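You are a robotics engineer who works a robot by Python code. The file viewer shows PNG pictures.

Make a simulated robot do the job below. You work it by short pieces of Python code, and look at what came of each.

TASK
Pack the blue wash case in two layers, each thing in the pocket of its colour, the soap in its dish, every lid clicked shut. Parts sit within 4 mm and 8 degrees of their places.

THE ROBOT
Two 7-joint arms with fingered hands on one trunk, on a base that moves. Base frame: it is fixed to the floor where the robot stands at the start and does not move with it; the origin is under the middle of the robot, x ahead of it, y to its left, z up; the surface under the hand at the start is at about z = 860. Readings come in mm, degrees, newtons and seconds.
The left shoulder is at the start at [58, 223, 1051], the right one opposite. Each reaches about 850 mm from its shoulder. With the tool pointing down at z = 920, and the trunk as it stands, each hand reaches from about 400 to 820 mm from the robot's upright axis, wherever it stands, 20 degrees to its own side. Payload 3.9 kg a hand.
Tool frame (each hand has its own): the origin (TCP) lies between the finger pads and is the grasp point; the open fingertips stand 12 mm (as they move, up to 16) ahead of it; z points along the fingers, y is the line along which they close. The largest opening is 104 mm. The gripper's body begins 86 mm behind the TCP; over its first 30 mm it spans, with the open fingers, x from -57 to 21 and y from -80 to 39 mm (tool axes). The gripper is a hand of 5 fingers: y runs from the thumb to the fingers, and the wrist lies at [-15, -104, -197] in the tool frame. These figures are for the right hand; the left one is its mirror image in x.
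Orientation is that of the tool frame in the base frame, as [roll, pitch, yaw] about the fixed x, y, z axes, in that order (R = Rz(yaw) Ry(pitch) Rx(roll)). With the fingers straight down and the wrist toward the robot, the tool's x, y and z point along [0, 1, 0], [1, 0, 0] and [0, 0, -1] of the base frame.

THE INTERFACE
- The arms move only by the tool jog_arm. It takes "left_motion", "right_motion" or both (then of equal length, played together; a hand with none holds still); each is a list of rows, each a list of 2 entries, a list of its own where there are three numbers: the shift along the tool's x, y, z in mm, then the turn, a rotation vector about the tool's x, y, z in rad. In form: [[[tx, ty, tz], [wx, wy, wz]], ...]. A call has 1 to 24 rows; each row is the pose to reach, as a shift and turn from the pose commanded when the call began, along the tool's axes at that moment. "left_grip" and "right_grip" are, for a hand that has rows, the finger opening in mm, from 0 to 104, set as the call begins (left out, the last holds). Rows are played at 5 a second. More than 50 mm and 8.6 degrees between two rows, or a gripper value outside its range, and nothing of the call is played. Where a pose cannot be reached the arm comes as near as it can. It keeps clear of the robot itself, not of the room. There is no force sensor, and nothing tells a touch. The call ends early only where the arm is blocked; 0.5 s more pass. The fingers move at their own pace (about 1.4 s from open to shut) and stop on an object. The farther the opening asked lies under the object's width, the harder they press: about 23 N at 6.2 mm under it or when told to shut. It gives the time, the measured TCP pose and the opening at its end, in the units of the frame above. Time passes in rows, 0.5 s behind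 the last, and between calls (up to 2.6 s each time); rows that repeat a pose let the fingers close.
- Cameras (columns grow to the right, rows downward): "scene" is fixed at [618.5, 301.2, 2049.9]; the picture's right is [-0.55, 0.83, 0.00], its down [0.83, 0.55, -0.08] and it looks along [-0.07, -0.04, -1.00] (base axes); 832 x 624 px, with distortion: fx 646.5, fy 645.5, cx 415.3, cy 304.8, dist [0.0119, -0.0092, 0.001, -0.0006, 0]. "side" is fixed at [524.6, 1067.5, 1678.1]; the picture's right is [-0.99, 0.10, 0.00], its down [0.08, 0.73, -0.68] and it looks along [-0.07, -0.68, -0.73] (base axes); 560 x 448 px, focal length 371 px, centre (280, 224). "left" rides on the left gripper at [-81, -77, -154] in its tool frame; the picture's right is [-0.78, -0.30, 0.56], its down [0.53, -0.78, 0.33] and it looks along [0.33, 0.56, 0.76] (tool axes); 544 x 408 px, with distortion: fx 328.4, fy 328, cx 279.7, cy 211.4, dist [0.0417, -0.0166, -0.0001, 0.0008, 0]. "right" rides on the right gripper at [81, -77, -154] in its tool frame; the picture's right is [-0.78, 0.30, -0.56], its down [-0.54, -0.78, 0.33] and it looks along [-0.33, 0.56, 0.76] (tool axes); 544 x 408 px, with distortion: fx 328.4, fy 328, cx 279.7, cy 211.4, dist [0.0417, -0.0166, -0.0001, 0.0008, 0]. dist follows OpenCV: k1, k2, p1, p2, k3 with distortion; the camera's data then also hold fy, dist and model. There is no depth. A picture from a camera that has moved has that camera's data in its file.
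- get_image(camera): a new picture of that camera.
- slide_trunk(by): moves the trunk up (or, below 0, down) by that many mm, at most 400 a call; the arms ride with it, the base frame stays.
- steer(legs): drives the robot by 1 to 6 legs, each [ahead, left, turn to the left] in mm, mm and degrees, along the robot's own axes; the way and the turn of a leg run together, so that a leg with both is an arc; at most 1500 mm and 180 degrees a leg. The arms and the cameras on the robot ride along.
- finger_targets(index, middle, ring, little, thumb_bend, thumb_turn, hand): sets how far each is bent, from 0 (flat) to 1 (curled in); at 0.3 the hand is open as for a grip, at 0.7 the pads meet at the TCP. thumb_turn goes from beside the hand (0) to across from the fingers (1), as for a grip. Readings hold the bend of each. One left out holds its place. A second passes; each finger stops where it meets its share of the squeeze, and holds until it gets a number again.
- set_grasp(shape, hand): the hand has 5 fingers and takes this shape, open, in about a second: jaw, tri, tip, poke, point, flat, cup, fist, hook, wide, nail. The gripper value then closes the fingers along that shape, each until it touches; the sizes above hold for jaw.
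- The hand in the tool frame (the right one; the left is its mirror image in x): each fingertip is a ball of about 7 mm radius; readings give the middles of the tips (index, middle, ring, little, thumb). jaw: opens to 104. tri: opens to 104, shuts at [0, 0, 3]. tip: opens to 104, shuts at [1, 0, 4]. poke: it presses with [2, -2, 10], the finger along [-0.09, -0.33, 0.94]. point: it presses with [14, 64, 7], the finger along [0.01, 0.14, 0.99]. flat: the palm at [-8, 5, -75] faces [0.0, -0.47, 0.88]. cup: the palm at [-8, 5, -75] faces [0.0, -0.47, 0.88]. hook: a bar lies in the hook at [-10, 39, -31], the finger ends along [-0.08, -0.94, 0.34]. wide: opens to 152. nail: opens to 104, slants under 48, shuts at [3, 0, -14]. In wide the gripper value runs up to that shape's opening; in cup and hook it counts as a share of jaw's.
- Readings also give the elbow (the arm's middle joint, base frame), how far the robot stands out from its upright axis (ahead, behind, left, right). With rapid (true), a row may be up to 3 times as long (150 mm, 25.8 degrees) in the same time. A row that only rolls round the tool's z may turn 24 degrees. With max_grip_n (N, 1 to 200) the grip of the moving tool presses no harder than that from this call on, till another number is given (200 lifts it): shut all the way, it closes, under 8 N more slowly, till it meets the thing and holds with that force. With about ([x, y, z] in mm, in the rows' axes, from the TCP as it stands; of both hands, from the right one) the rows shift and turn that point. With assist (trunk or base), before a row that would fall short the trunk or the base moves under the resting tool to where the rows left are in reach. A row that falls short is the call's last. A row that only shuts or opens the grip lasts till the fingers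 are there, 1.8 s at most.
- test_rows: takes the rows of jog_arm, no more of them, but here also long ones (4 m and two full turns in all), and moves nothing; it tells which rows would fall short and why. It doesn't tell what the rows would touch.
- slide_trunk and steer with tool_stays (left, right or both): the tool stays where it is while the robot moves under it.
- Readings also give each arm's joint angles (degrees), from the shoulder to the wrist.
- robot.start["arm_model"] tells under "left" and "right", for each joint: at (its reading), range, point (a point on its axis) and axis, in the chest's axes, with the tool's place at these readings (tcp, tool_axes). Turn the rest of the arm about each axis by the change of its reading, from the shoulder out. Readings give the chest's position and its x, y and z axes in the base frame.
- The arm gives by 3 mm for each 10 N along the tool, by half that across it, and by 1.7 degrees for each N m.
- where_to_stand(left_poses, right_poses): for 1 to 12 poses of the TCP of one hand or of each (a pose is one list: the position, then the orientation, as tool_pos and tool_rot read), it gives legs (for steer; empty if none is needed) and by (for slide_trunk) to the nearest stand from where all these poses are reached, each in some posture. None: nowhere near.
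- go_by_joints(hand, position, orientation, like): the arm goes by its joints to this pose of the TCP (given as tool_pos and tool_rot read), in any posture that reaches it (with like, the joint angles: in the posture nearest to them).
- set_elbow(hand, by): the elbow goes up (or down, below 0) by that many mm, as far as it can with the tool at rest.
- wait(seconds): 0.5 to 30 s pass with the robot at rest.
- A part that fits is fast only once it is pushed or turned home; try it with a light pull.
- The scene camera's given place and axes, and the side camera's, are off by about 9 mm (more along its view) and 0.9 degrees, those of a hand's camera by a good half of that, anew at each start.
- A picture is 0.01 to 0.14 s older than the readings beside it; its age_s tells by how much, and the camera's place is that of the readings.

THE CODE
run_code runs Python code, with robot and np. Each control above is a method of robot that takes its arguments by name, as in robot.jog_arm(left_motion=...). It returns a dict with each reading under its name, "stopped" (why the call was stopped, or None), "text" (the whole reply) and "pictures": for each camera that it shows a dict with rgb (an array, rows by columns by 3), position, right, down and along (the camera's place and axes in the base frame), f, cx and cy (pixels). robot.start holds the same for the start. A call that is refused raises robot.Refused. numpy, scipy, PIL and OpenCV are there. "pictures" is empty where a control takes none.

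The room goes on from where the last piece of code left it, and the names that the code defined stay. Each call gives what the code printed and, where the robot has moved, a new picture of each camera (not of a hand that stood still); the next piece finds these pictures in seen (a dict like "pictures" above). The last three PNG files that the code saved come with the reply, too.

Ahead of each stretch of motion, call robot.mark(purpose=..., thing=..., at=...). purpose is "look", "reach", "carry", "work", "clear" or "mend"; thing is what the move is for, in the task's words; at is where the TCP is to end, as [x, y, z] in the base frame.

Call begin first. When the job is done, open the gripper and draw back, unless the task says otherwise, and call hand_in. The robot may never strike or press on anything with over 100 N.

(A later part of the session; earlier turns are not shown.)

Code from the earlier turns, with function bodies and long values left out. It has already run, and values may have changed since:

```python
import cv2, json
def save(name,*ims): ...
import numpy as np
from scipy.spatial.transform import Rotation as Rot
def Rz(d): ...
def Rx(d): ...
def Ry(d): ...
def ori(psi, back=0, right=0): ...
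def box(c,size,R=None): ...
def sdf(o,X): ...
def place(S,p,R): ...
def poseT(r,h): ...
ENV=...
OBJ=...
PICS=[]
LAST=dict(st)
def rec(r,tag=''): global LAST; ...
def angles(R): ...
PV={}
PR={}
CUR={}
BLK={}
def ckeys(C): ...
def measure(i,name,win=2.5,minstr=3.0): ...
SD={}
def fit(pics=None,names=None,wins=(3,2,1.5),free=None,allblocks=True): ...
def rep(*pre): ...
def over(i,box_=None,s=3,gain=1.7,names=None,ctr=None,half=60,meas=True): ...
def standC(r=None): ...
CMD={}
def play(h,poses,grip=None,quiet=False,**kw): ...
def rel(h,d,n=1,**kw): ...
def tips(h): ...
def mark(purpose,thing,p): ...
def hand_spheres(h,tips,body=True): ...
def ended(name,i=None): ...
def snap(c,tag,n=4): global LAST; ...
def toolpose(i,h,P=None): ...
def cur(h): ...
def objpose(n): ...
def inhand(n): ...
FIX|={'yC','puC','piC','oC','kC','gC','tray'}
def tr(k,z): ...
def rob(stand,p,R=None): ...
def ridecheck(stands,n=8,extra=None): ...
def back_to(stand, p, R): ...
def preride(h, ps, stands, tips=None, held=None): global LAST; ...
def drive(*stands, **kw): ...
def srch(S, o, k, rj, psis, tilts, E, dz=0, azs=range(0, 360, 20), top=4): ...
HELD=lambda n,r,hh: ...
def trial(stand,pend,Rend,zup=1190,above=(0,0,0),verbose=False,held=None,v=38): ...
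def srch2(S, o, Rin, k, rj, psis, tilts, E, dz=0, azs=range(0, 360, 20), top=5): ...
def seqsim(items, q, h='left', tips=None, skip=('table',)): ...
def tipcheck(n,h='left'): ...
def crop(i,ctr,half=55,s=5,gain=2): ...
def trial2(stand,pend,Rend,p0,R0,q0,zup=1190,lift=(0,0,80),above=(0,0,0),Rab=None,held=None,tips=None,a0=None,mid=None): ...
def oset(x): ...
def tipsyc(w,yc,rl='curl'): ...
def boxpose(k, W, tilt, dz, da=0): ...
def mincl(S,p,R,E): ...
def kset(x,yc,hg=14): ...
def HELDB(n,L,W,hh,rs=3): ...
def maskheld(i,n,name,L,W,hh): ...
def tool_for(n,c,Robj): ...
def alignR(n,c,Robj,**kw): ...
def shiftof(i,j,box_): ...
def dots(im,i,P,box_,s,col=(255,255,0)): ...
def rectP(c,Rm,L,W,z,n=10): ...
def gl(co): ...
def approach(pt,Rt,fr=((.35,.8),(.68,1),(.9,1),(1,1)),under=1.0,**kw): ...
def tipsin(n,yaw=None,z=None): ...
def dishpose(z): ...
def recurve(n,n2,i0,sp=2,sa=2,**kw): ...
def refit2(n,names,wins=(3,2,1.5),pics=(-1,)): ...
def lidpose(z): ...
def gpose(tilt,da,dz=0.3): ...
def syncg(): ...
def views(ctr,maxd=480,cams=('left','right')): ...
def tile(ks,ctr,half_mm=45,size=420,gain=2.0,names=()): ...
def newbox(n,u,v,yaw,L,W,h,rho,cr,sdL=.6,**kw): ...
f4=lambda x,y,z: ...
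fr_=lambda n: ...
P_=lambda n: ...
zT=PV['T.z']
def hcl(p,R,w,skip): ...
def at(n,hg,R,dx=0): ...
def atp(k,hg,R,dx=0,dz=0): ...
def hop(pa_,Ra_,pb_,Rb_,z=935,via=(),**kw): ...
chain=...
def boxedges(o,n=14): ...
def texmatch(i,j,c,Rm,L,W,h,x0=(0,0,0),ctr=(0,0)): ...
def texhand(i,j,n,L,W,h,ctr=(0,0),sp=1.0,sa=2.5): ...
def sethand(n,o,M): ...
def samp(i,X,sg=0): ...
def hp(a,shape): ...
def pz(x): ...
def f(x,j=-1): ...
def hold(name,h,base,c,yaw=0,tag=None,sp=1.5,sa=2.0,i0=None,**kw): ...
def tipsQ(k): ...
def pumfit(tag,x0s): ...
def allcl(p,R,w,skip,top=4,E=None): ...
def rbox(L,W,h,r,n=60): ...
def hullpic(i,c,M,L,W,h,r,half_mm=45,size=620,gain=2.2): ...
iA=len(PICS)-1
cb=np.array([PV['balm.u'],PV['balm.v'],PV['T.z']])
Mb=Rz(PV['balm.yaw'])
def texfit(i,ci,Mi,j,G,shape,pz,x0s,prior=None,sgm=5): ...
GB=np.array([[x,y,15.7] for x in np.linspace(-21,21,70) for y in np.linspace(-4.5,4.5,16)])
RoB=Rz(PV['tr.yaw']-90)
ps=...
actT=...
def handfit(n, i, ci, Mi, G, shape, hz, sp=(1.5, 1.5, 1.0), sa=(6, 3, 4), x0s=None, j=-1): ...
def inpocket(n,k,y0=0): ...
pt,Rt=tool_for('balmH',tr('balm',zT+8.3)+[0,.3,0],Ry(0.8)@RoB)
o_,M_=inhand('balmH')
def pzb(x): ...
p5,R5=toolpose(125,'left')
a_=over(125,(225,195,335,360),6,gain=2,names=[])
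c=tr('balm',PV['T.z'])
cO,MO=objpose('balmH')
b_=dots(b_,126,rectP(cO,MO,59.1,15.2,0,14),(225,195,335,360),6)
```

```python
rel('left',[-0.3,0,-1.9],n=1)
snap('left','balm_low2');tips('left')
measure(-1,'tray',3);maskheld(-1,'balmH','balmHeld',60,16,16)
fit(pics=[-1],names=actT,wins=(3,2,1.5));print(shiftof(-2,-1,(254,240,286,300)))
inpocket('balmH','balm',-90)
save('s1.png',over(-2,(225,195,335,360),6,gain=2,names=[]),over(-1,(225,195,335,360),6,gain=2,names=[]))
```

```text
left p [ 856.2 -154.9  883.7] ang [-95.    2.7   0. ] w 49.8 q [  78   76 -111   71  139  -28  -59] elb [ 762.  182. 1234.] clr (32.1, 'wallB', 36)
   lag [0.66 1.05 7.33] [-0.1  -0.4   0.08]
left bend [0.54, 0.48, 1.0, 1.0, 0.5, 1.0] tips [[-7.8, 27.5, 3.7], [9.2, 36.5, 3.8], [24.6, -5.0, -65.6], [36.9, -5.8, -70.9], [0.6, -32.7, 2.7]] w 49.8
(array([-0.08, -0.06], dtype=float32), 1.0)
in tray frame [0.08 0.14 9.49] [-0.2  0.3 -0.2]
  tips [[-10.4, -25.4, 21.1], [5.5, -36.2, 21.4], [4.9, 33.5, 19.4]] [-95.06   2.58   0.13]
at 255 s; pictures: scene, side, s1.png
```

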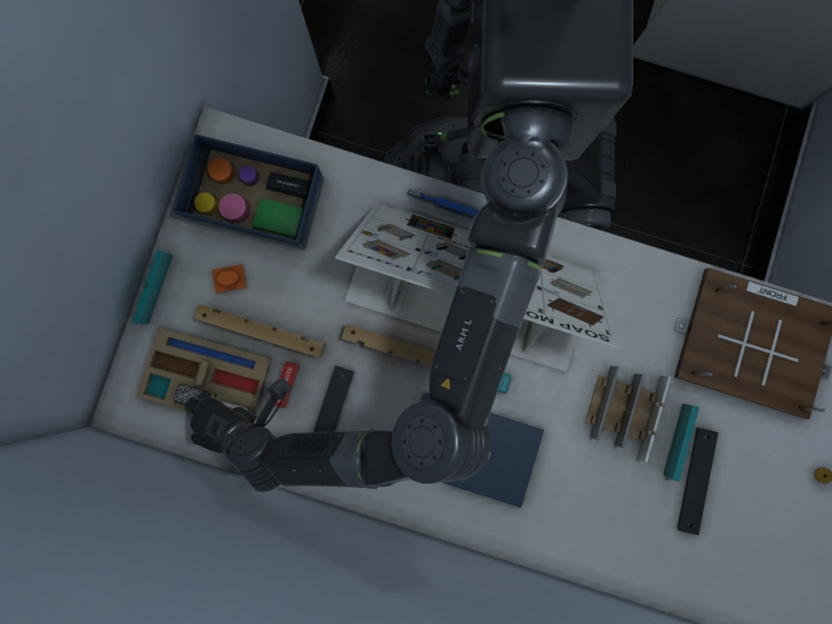

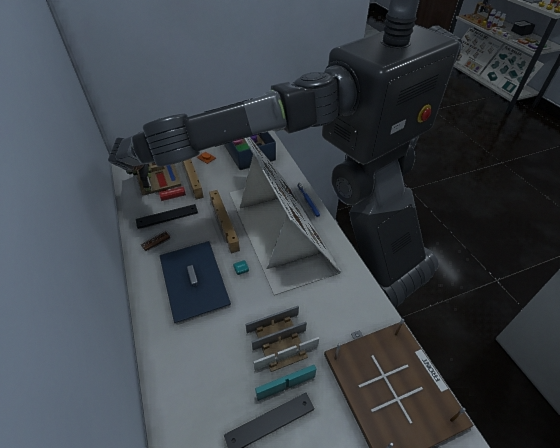

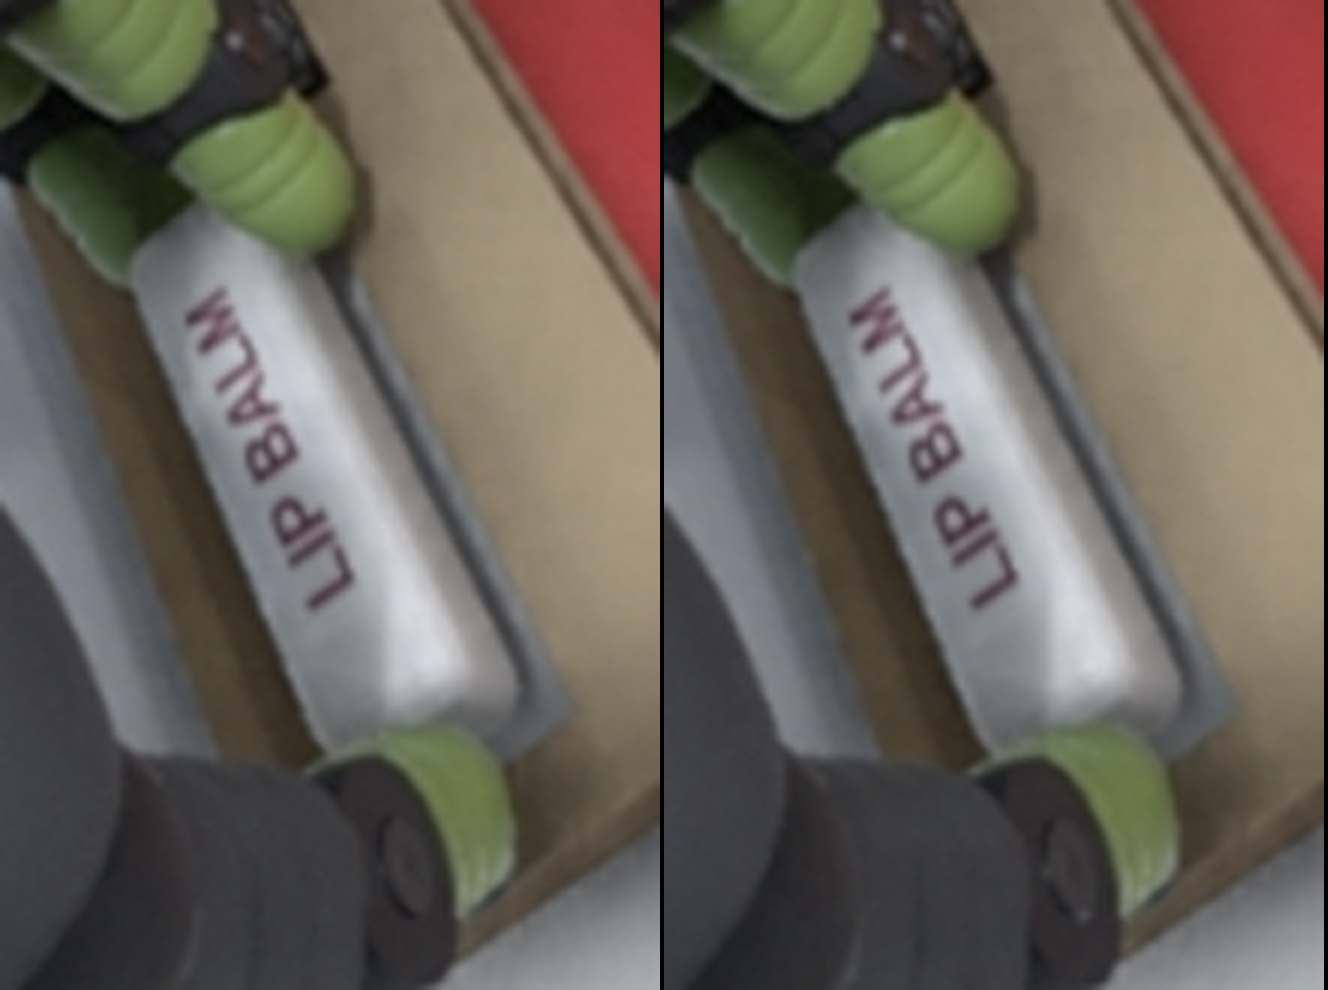

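```python
pc,Rc=cur('left');S=place(hand_spheres('left',LAST['left_fingertips']),pc,Rc)
T=np.array(LAST['left_fingertips'],float);T[:,0]*=-1
for j in(0,1,4):
    J=chain(j,T[j]);J[:,0]*=-1;W=(J@Rc.T+pc-tr('balm',PV['T.z']))@Rz(PV['tr.yaw']);print(j,W.round(1).tolist())
    seg=np.array([J[2]+(J[3]-J[2])*t for t in np.linspace(0,1,12)])@Rc.T+pc;print('  pumice',(sdf(OBJ['pumiceT'],seg)-7).min().round(2))
Gp=np.array([[x,y,17] for x in np.linspace(-12,0,18) for y in np.linspace(-22,-6,24)])
cp0=np.array([PV['pumice.u'],PV['pumice.v'],PV['T.z']])
for j in(121,125,126,127):
    texfit(113,cp0,Rz(PV['pumice.yaw']),j,Gp,(18,24),lambda x:(tr('pumice',PV['T.z']+3.7)+Rz(PV['tr.yaw'])@[x[0],x[1],0],Rz(PV['tr.yaw'])),[[a,b] for a in(-1.5,-.5,.5) for b in(-2,-1,0,1)])
print('thumb',shiftof(126,127,(270,322,312,350)),'index',shiftof(126,127,(254,208,280,228)),'mid',shiftof(126,127,(229,218,246,240)),'palm',shiftof(126,127,(120,230,170,280)))
d=PICS[127]['rgb'].astype(float)-PICS[126]['rgb'].astype(float)
save('s1.png',cv2.resize(np.clip(128+d[150:380,170:400]*6,0,255).astype(np.uint8),None,fx=4,fy=4,interpolation=cv2.INTER_CUBIC))
```

```text
0 [[-13.7, -15.8, 100.4], [-13.9, -36.6, 62.8], [-12.4, -34.8, 37.8], [-10.4, -25.4, 21.1]]
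  pumice 9.75
1 [[6.1, -27.0, 104.9], [3.6, -50.8, 65.6], [4.1, -47.6, 37.8], [5.5, -36.2, 21.4]]
  pumice 0.07
4 [[-1.1, 32.6, 112.2], [3.0, 46.0, 72.6], [4.7, 42.2, 36.7], [4.9, 33.5, 19.4]]
  pumice 70.89
tex [-0.46  0.32] res 0.31
tex [-0.55 -0.24] res 0.27
tex [-0.76 -2.62] res 1.01
tex [-0.78 -2.6 ] res 1.0
thumb (array([-0.06,  0.2 ], dtype=float32), 0.99) index (array([-0.08, -0.03], dtype=float32), 1.0) mid (array([-0.04, -0.13], dtype=float32), 1.0) palm (array([-0.01,  0.03], dtype=float32), 1.0)
at 255 s; pictures: s1.png
```

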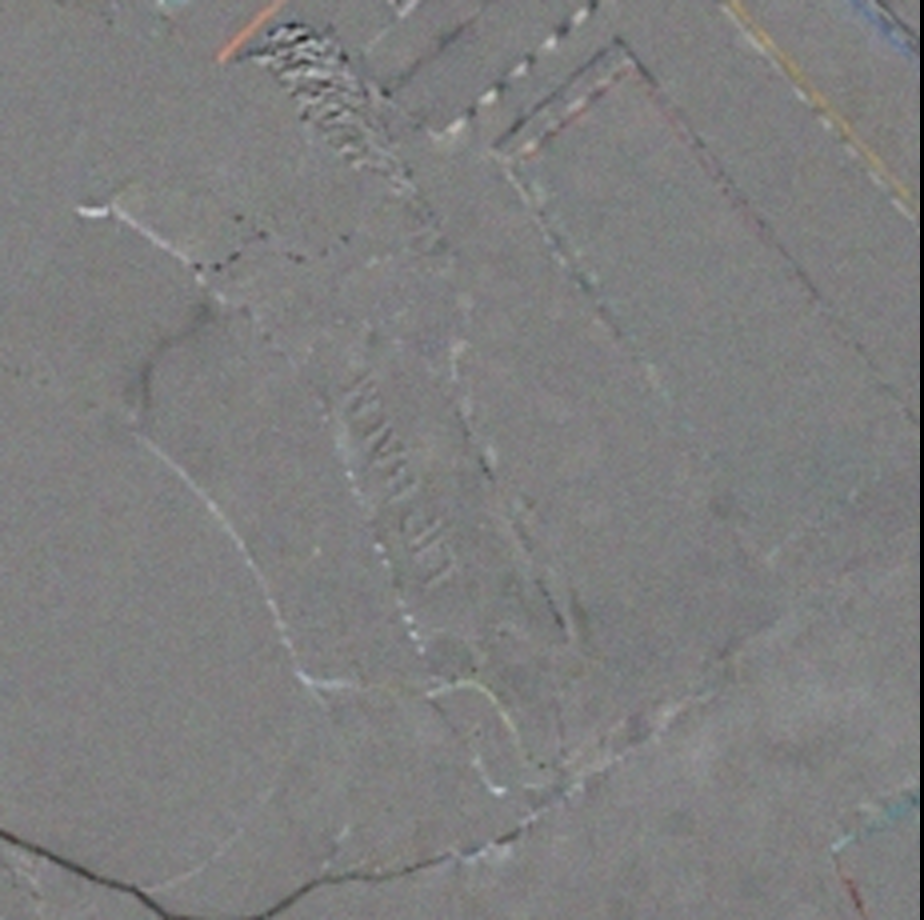

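```python
mark('clear','lip balm',CMD['left'][0]+[0,0,3.3])
rel('left',[0,0,3.3],n=1)
rec(robot.finger_targets(index=.46,hand='left'),'ft');tips('left')
snap('left','balm_idx');measure(-1,'tray',3);maskheld(-1,'balmH','balmHeld',60,16,16)
fit(pics=[-1],names=actT,wins=(3,2,1.5))
handfit('balmH',iA,cb,Mb,GB,(70,16),10.4,sp=(1.5,1.5,.6));inpocket('balmH','balm',-90)
save('s1.png',over(-2,(225,195,335,360),6,gain=2,names=[]),over(-1,(225,195,335,360),6,gain=2,names=[]))
```

```text
left p [ 856.4 -154.6  883.7] ang [-95.    2.4  -0.1] w 49.8 q [  78   76 -111   71  139  -28  -59] elb [ 762.  185. 1236.] clr (30.3, 'wallB', 36)
   lag [0.84 1.32 4.03] [ 0.21 -0.33  0.08]
left bend [0.47, 0.47, 1.0, 1.0, 0.5, 1.0] tips [[-9.1, 37.3, 3.8], [8.5, 37.0, 4.3], [24.6, -5.0, -65.6], [36.9, -5.8, -70.9], [-0.3, -33.3, 2.7]] w 56.0
tex [ 1.22  0.26 -0.1  -0.05 -0.56 -0.68] res 0.46
in tray frame [ 0.21 -0.49  9.38] [-0.8  0.5 -1. ]
  tips [[-13.0, -34.2, 21.4], [4.6, -36.0, 20.9], [4.0, 34.8, 19.4]] [-95.15   2.54   0.06]
at 257 s; pictures: scene, left, side, s1.png
```

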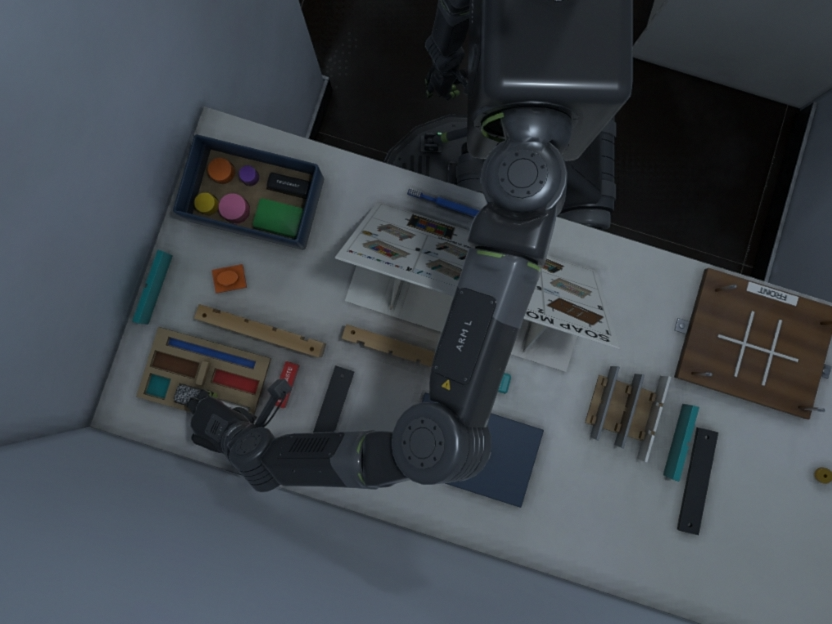

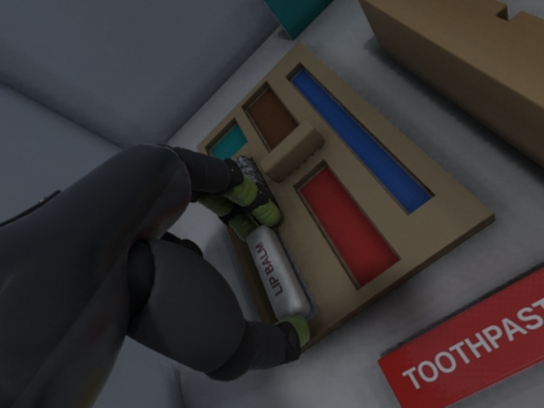

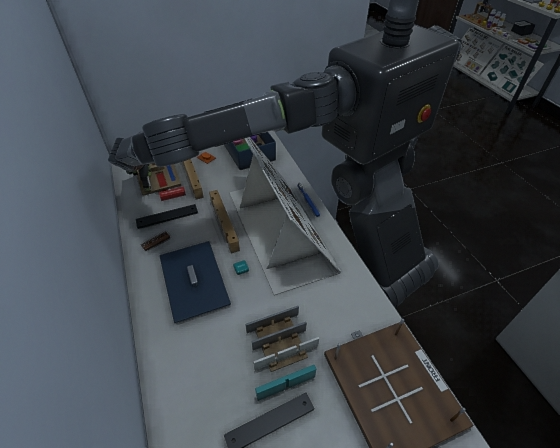

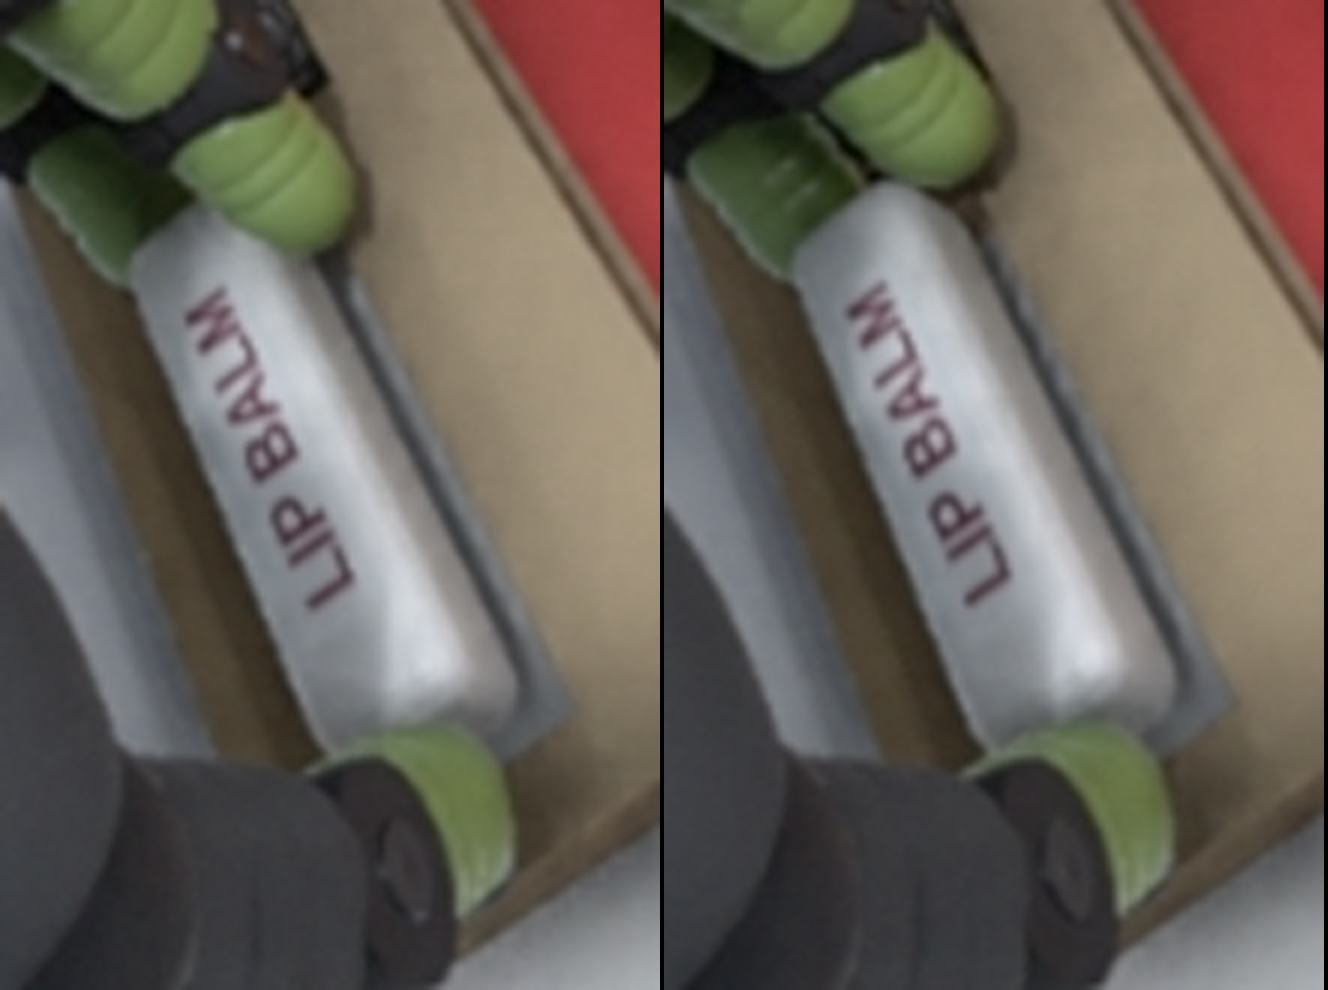

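```python
rec(robot.finger_targets(thumb_bend=.45,hand='left'),'ft');tips('left');ended('balmH')
snap('left','balm_rel');measure(-1,'tray',3);maskheld(-1,'balmH','balmHeld',62,18,16)
fit(pics=[-1],names=actT,wins=(3,2,1.5));rep(f'pic{len(PICS)-1}')
def pzB(x): return tr('balm',PV['T.z']+3.7)+Rz(PV['tr.yaw'])@x[:3],Rz(PV['tr.yaw'])@Rot.from_rotvec(x[3:],degrees=True).as_matrix()@Rz(-90)
x=texfit(iA,cb,Mb,-1,GB,(70,16),pzB,[[a,b,z,0,0,0] for a in(-1,0,1) for b in(-1.5,0,1.5) for z in(0,3)],prior=lambda x:x/np.r_[3,3,3,8,10,5])
save('s1.png',over(-1,(225,195,335,360),6,gain=2,names=[]),hullpic(-1,*pzB(x),59.1,15.2,15.7,3,45,894,gain=1.8))
```

```text
left bend [0.46, 0.48, 1.0, 1.0, 0.47, 1.0] tips [[-8.3, 38.5, 3.7], [9.3, 36.3, 2.8], [24.6, -5.0, -65.6], [36.9, -5.8, -70.9], [1.7, -39.1, 3.0]] w 63.3
pic129.0=0.51(0.19) 1=1.34(0.17) 2=0.45(0.17) 3=-0.09(0.04) 4=-0.08(0.05) 5=0.14(0.03)
tex [ 0.29 -0.68  0.94 -7.07  2.26 -0.92] res 0.48
at 258 s; pictures: scene, left, side, s1.png
```

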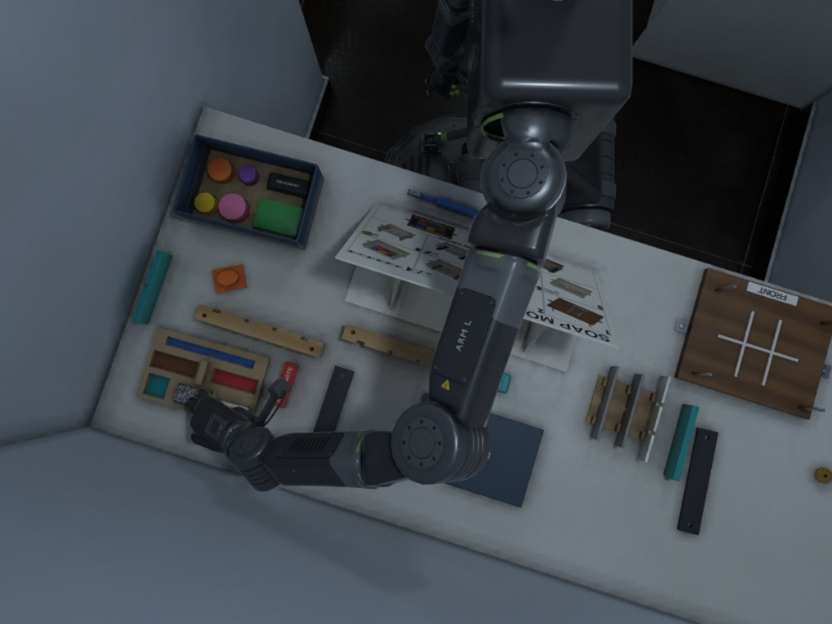

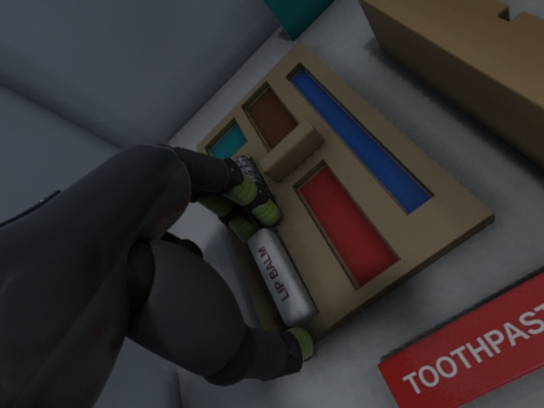

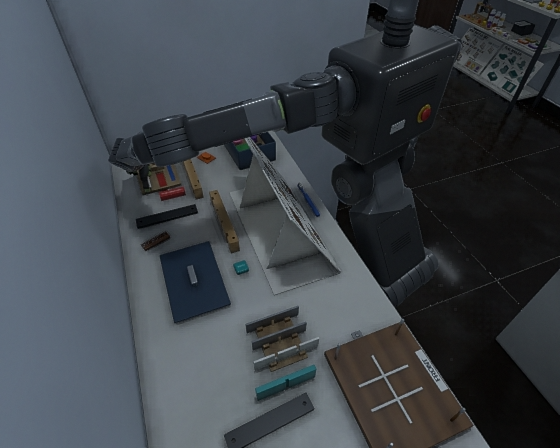

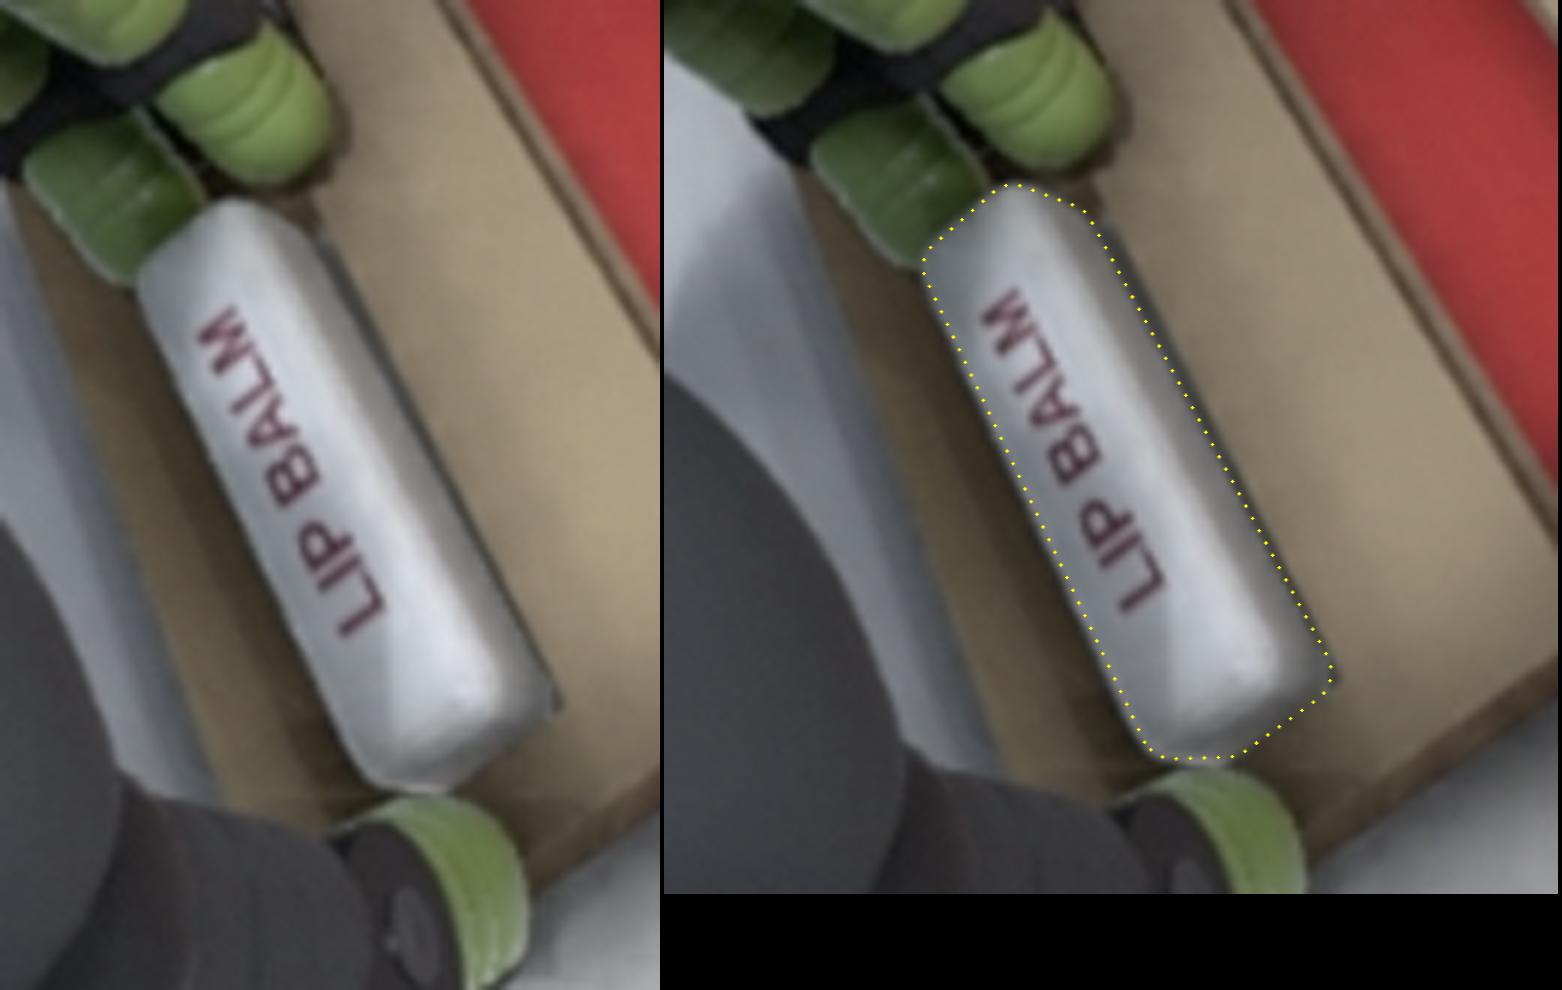

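```python
def pzC(x):
    M=Rz(x[2])@Rx(-x[3])@Ry(x[4]);e=np.array([x[0],x[1]+29.55,abs(np.sin(np.radians(x[4])))*7.6]);c=e-M@[0,29.55,0]
    return tr('balm',PV['T.z']+3.7)+Rz(PV['tr.yaw'])@c,Rz(PV['tr.yaw'])@M@Rz(-90)
x=texfit(iA,cb,Mb,-1,GB,(70,16),pzC,[[a,b,0,t,0] for a in(-1,0,1) for b in(-1.5,0,1.5) for t in(0,5)],prior=lambda x:x/np.r_[3,3,5,8,.5])
x0=texfit(iA,cb,Mb,-1,GB,(70,16),lambda x:pzC(np.r_[x,0,0]),[[a,b,0] for a in(-1,0,1) for b in(-1.5,0,1.5)])
save('s1.png',hullpic(-1,*pzC(x),59.1,15.2,15.7,3,45,894,gain=1.8),hullpic(-1,*pzC(np.r_[x0,0,0]),59.1,15.2,15.7,3,45,894,gain=1.8))
for i in(125,126,127,128,129):print(i,shiftof(125 if i==125 else i-1,i,(380,330,540,400)) if i>126 else '',shiftof(i-1,i,(300,80,440,280)) if i>126 else '')
```

```text
tex [-0.05  0.87 -0.05  5.51  0.16] res 0.49
tex [0.16 0.81 2.26] res 0.84
125  
126  
127 (array([0.1 , 0.28], dtype=float32), 0.99) (array([ 0.1 , -0.16], dtype=float32), 1.0)
128 (array([-1.15, -1.92], dtype=float32), 0.99) (array([-1.07, -0.85], dtype=float32), 0.99)
129 (array([1.19, 4.72], dtype=float32), 0.97) (array([-0.5 , -0.06], dtype=float32), 1.0)
at 258 s; pictures: s1.png
```

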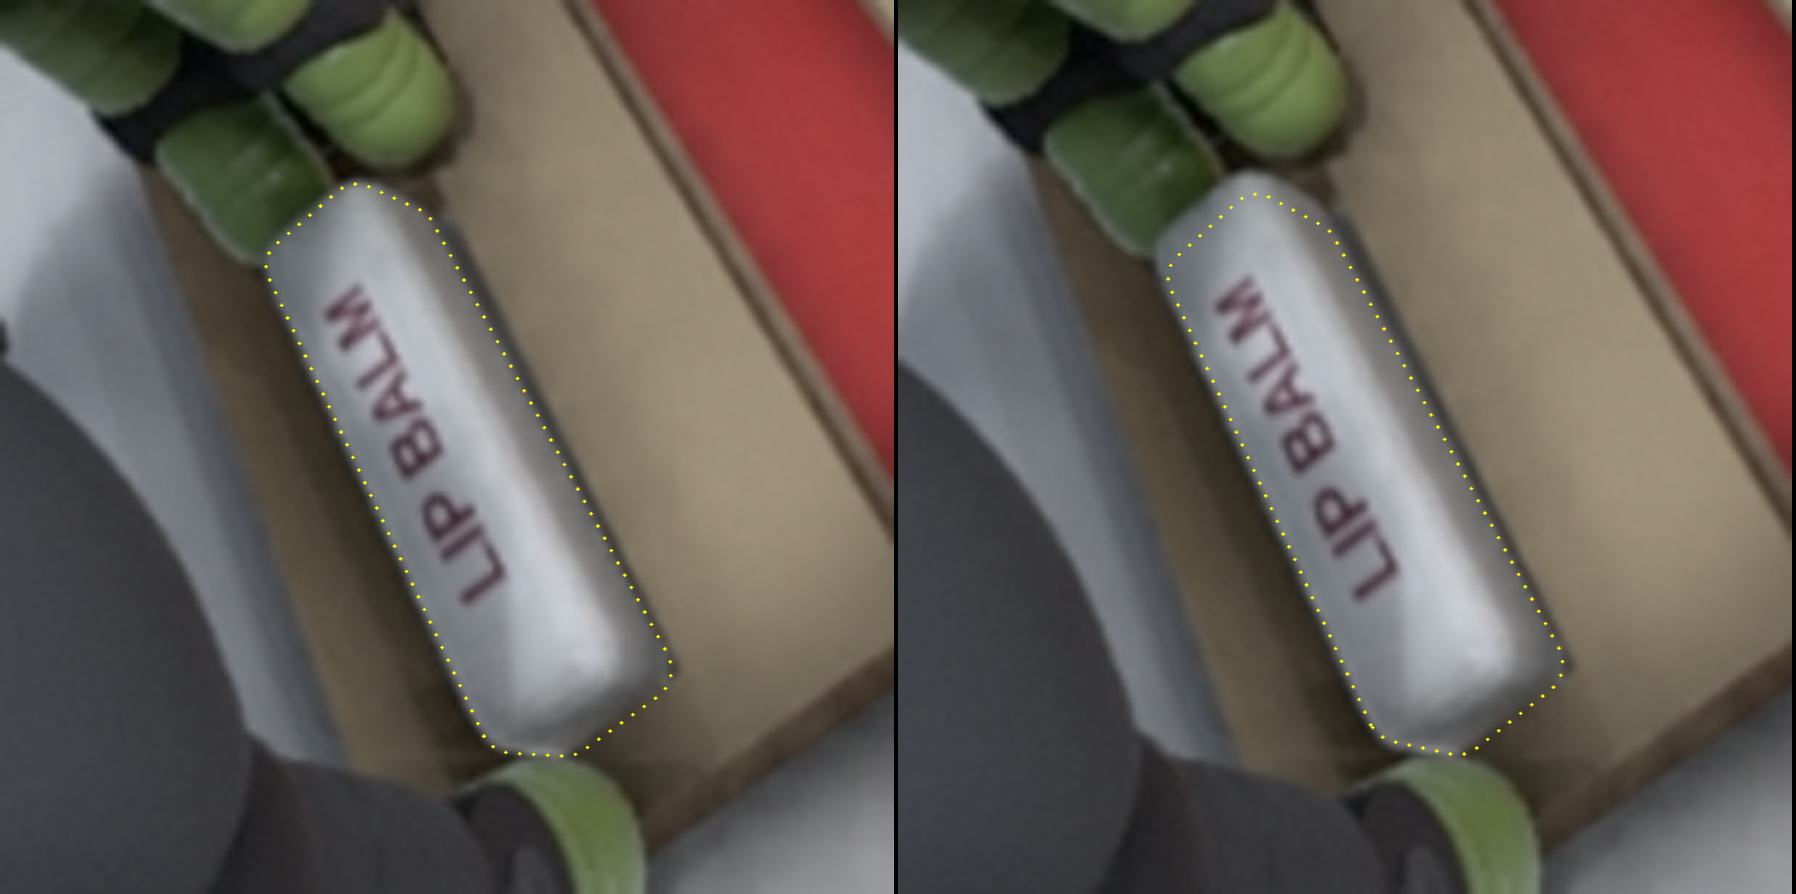

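```python
for nm,b in dict(bar1=(470,0,540,40),bar1b=(355,0,420,70),teal=(262,0,335,50),corner=(130,100,200,146),trayfar=(200,50,330,150),traynear=(420,180,505,250),paste=(380,330,540,400),pasteTop=(470,262,540,310)).items():
    print(nm,[shiftof(i-1,i,b)[0].tolist() for i in(127,128,129)])
for i in(126,127,128,129):
    p,R=poseT(PICS[i]['read'],'left');print(i,p.round(2),angles(R))
d=PICS[129]['rgb'].astype(float)-PICS[128]['rgb'].astype(float)
save('s1.png',cv2.resize(np.clip(128+d*5,0,255).astype(np.uint8),None,fx=2.5,fy=2.5,interpolation=cv2.INTER_CUBIC))
```

```text
bar1 [[0.5799999833106995, -0.4699999988079071], [-1.8700000047683716, -0.14000000059604645], [1.6699999570846558, 0.5600000023841858]]
bar1b [[0.38999998569488525, -0.38999998569488525], [-1.0299999713897705, -0.03999999910593033], [0.4399999976158142, 0.7599999904632568]]
teal [[-0.12999999523162842, -0.6800000071525574], [-0.7599999904632568, 0.05999999865889549], [0.3799999952316284, 0.8199999928474426]]
corner [[-0.38999998569488525, -0.09000000357627869], [-0.46000000834465027, -0.10000000149011612], [0.28999999165534973, 0.6200000047683716]]
trayfar [[-0.029999999329447746, -0.5], [-0.6499999761581421, -0.20999999344348907], [-0.10000000149011612, -0.05999999865889549]]
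traynear [[0.1599999964237213, -0.019999999552965164], [-1.5299999713897705, -1.0499999523162842], [-0.4300000071525574, 0.10000000149011612]]
paste [[0.10000000149011612, 0.2800000011920929], [-1.149999976158142, -1.9199999570846558], [1.190000057220459, 4.71999979019165]]
pasteTop [[0.33000001311302185, 0.2199999988079071], [-1.3799999952316284, -1.8300000429153442], [0.38999998569488525, 4.679999828338623]]
126 [ 856.55 -154.93  883.18] [-95.03   2.68   0.06]
127 [ 856.59 -155.06  883.  ] [-94.94   2.63   0.06]
128 [ 856.54 -154.42  883.04] [-95.07   2.57   0.01]
129 [ 856.19 -155.59  884.19] [-95.09   2.65   0.04]
at 258 s; pictures: s1.png
```

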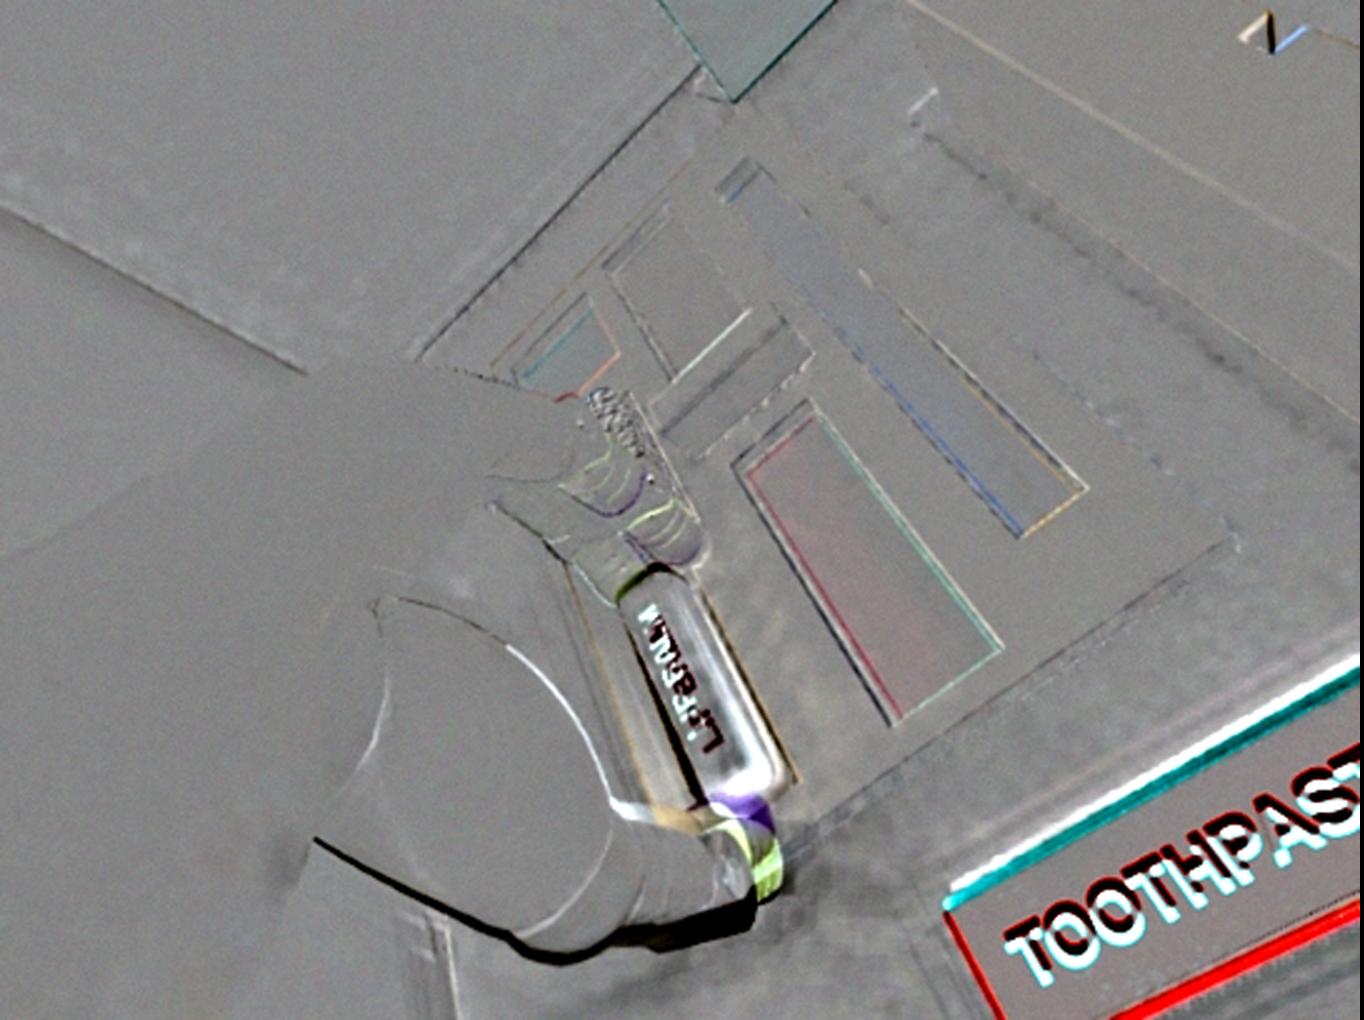

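```python
# new epoch for the tray pose
TRN=['tray']+[n for n in CUR if n.startswith('Q')]
def rebase(names,keys,sp):
    ks=set(k for n in names for k in ckeys(CUR[n]))
    for b in [b for b in BLK if b[1] in names]:BLK.pop(b)
    for k in ks:
        if k=='T.z':continue
        PR[k]=(PV[k],sp[keys.index(k)] if k in keys else max(min(SD.get(k,PR[k][1]),.3),.03))
for i in(128,129):
    for j in range(6):PV[f'pic{i}.{j}']=0.
rebase(TRN,['tr.u','tr.v','tr.yaw'],[2,2,1])
p,R=CMD['left'];mark('clear','lip balm',p+[0,-3,34])
play('left',[(p+[0,-1.0,6],R),(p+[0,-3,18],R),(p+[0,-3,34],R)])
snap('left','balm_up');measure(-1,'tray',3);PICS[-1]['env']['balmT']=box(tr('balm',zT+3.7+8),[16,60,16],Rz(PV['tr.yaw']))
fit(pics=[-1],names=actT+['paste'],wins=(4,2.5,1.5));rep('tr',f'pic{len(PICS)-1}')
x=texfit(iA,cb,Mb,-1,GB,(70,16),pzC,[[a,b,0,t,0] for a in(-1,0,1) for b in(-1.5,0,1.5) for t in(0,5)],prior=lambda x:x/np.r_[3,3,5,8,.5])
save('s1.png',over(-1,(170,110,470,408),3,gain=2),hullpic(-1,*pzC(x),59.1,15.2,15.7,3,45,894,gain=1.8))
```

```text
left p [ 856.6 -158.5  916.5] ang [-95.1   2.6  -0.1] w 63.5 q [  83   79 -112   74  131  -31  -51] elb [ 761.  197. 1247.] clr (30.8, 'wallB', 36)
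   lag [1.07 0.4  2.83] [ 0.01 -0.31 -0.02]
tr.u=819.07(0.13) v=-222.76(0.17) yaw=1.48(0.06) h=9.65(0.04) L=128.48(0.05) W=208.55(0.11)
pic130.0=-0.34(0.26) 1=-0.48(0.22) 2=-0.69(0.15) 3=-0.07(0.04) 4=0.01(0.05) 5=0.06(0.05)
tex [ 0.28  1.77 -0.1   0.05  0.29] res 0.4
at 259 s; pictures: scene, left, side, s1.png
```

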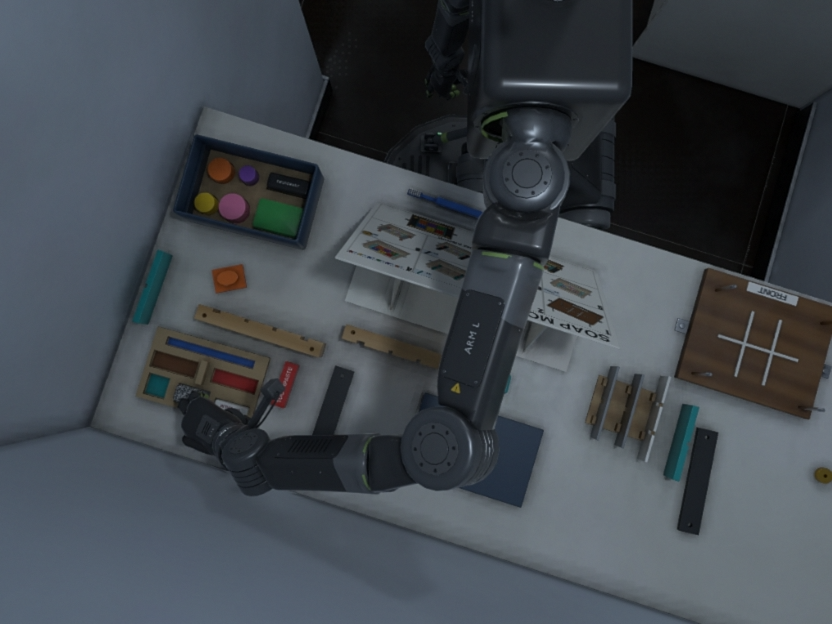

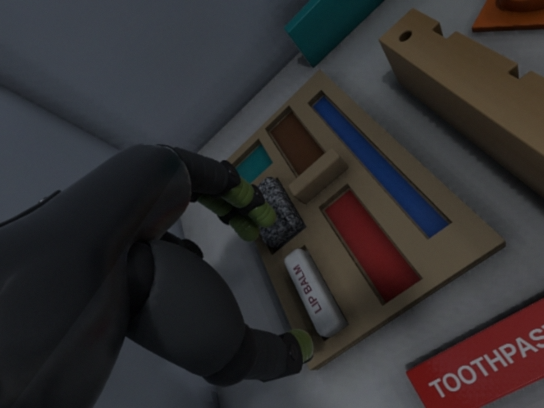

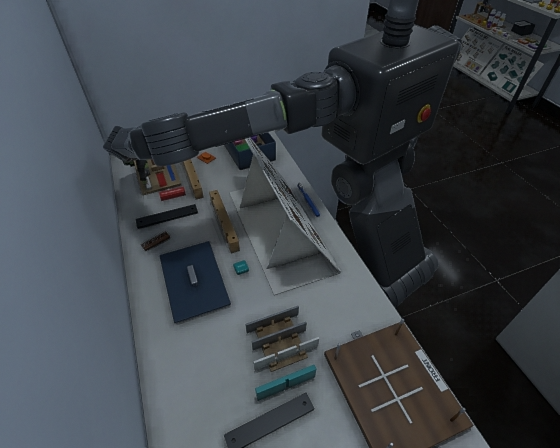

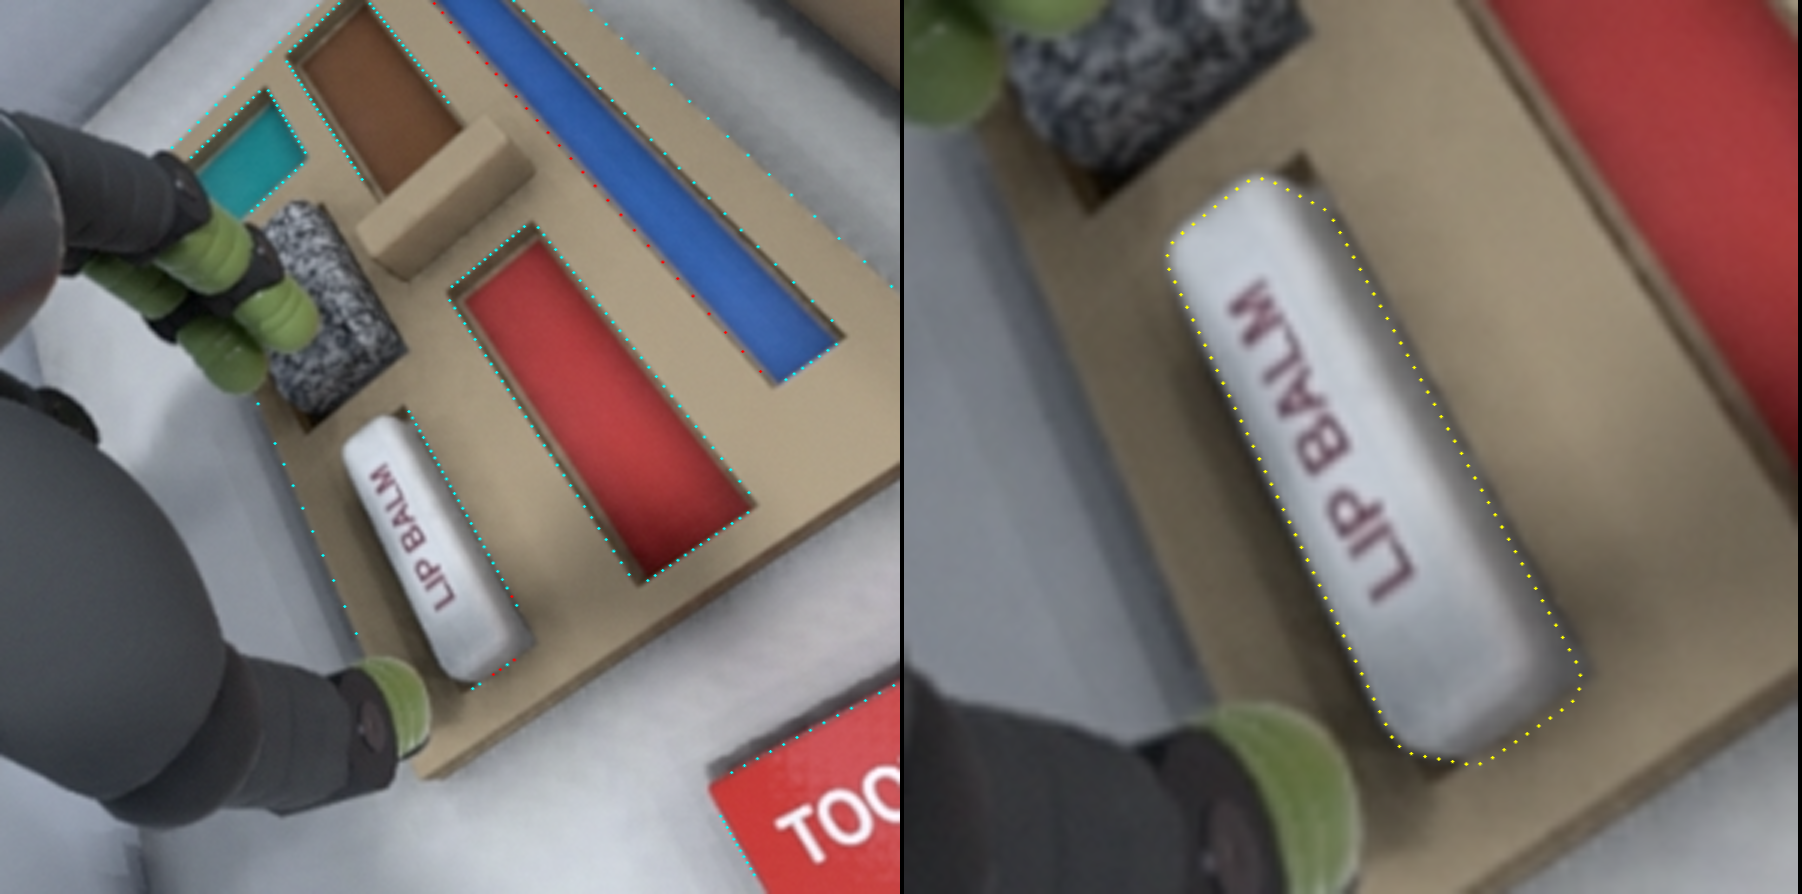

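```python
print(len(PICS),cur('left')[0],CMD['left'][0],angles(CMD['left'][1]),standC())
OBJ['balmT']=box(tr('balm',zT+3.7+7.85)+[0,1.8,0],[15.2,59.1,15.7],Rz(PV['tr.yaw']));FIX.add('balmT')
OBJ['pumiceT']=box(tr('pumice',zT+3.7+8.5),[31,55.2,17],Rz(PV['tr.yaw']))
print(OBJ['tray'],OBJ['trayh'])
OBJ['tray']=box([PV['tr.u'],PV['tr.v'],zT+4.83],[128.5,208.6,9.65],Rz(PV['tr.yaw']))
EE={**ENV,**OBJ};rep('comb')
RC=ori(PV['comb.yaw']-90,0,0)
for dx in(10,13,15):
  for rt in(0,-2):
    R=ori(PV['comb.yaw']-90,0,rt);p=at('comb',8.7,R,dx);R2=ori(PV['tr.yaw'],0,rt);p2=atp('comb',8.7,R2,dx,6)
    print(dx,rt,p.round(1),allcl(p,R,38,('comb',),2),p2.round(1),allcl(p2,R2,38,('tray ',),3))
```

```text
131 [ 855.77 -158.63  915.89] [ 855.51 -158.95  913.67] [-95.08   2.64  -0.41] [215.74 139.46 -74.35]
('box', array([ 819.39, -221.68,  864.98]), array([ 64.7 , 104.35,   4.8 ]), array([[ 1.  , -0.03,  0.  ],
       [ 0.03,  1.  ,  0.  ],
       [ 0.  ,  0.  ,  1.  ]])) ('box', array([ 814., -224.,  879.]), array([22.5,  6. , 12. ]), array([[ 1.  , -0.03,  0.  ],
       [ 0.03,  1.  ,  0.  ],
       [ 0.  ,  0.  ,  1.  ]]))
comb.u=872.09(0.14) v=100.15(0.10) yaw=18.50(0.11) L=79.38(0.20) W=27.42(0.10) h=8.73(0.36)
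10 0 [881.8 102.6 872.6] [(21.1, 'clid', 43), (23.4, 'wallB', 46)] [ 813.2 -269.   882.3] [(-2.9, 'pumiceT', 17), (1.5, 'tray', 8), (8.9, 'wallR', 61)]
10 -2 [881.9 102.6 872.2] [(20.5, 'wallB', 46), (20.7, 'clid', 43)] [ 813.2 -268.8  881.9] [(-3.0, 'pumiceT', 16), (1.1, 'tray', 17), (14.8, 'wallR', 61)]
13 0 [884.7 103.5 872.6] [(20.3, 'clid', 43), (20.5, 'wallB', 46)] [ 813.1 -266.   882.3] [(-3.4, 'pumiceT', 17), (1.5, 'tray', 8), (11.9, 'wallR', 61)]
13 -2 [884.8 103.6 872.1] [(17.6, 'wallB', 46), (19.9, 'clid', 43)] [ 813.1 -265.9  881.8] [(-3.4, 'pumiceT', 17), (1.0, 'tray', 17), (17.8, 'wallR', 61)]
15 0 [886.6 104.2 872.6] [(18.6, 'wallB', 46), (19.9, 'clid', 43)] [ 813.  -264.   882.3] [(-3.4, 'pumiceT', 17), (1.5, 'tray', 8), (13.9, 'wallR', 61)]
15 -2 [886.7 104.2 872.1] [(15.7, 'wallB', 46), (19.6, 'clid', 43)] [ 813.  -263.9  881.8] [(-3.5, 'pumiceT', 16), (0.9, 'tray', 17), (17.9, 'trayh', 22)]
at 259 s; pictures: none, as the robot has not moved
```

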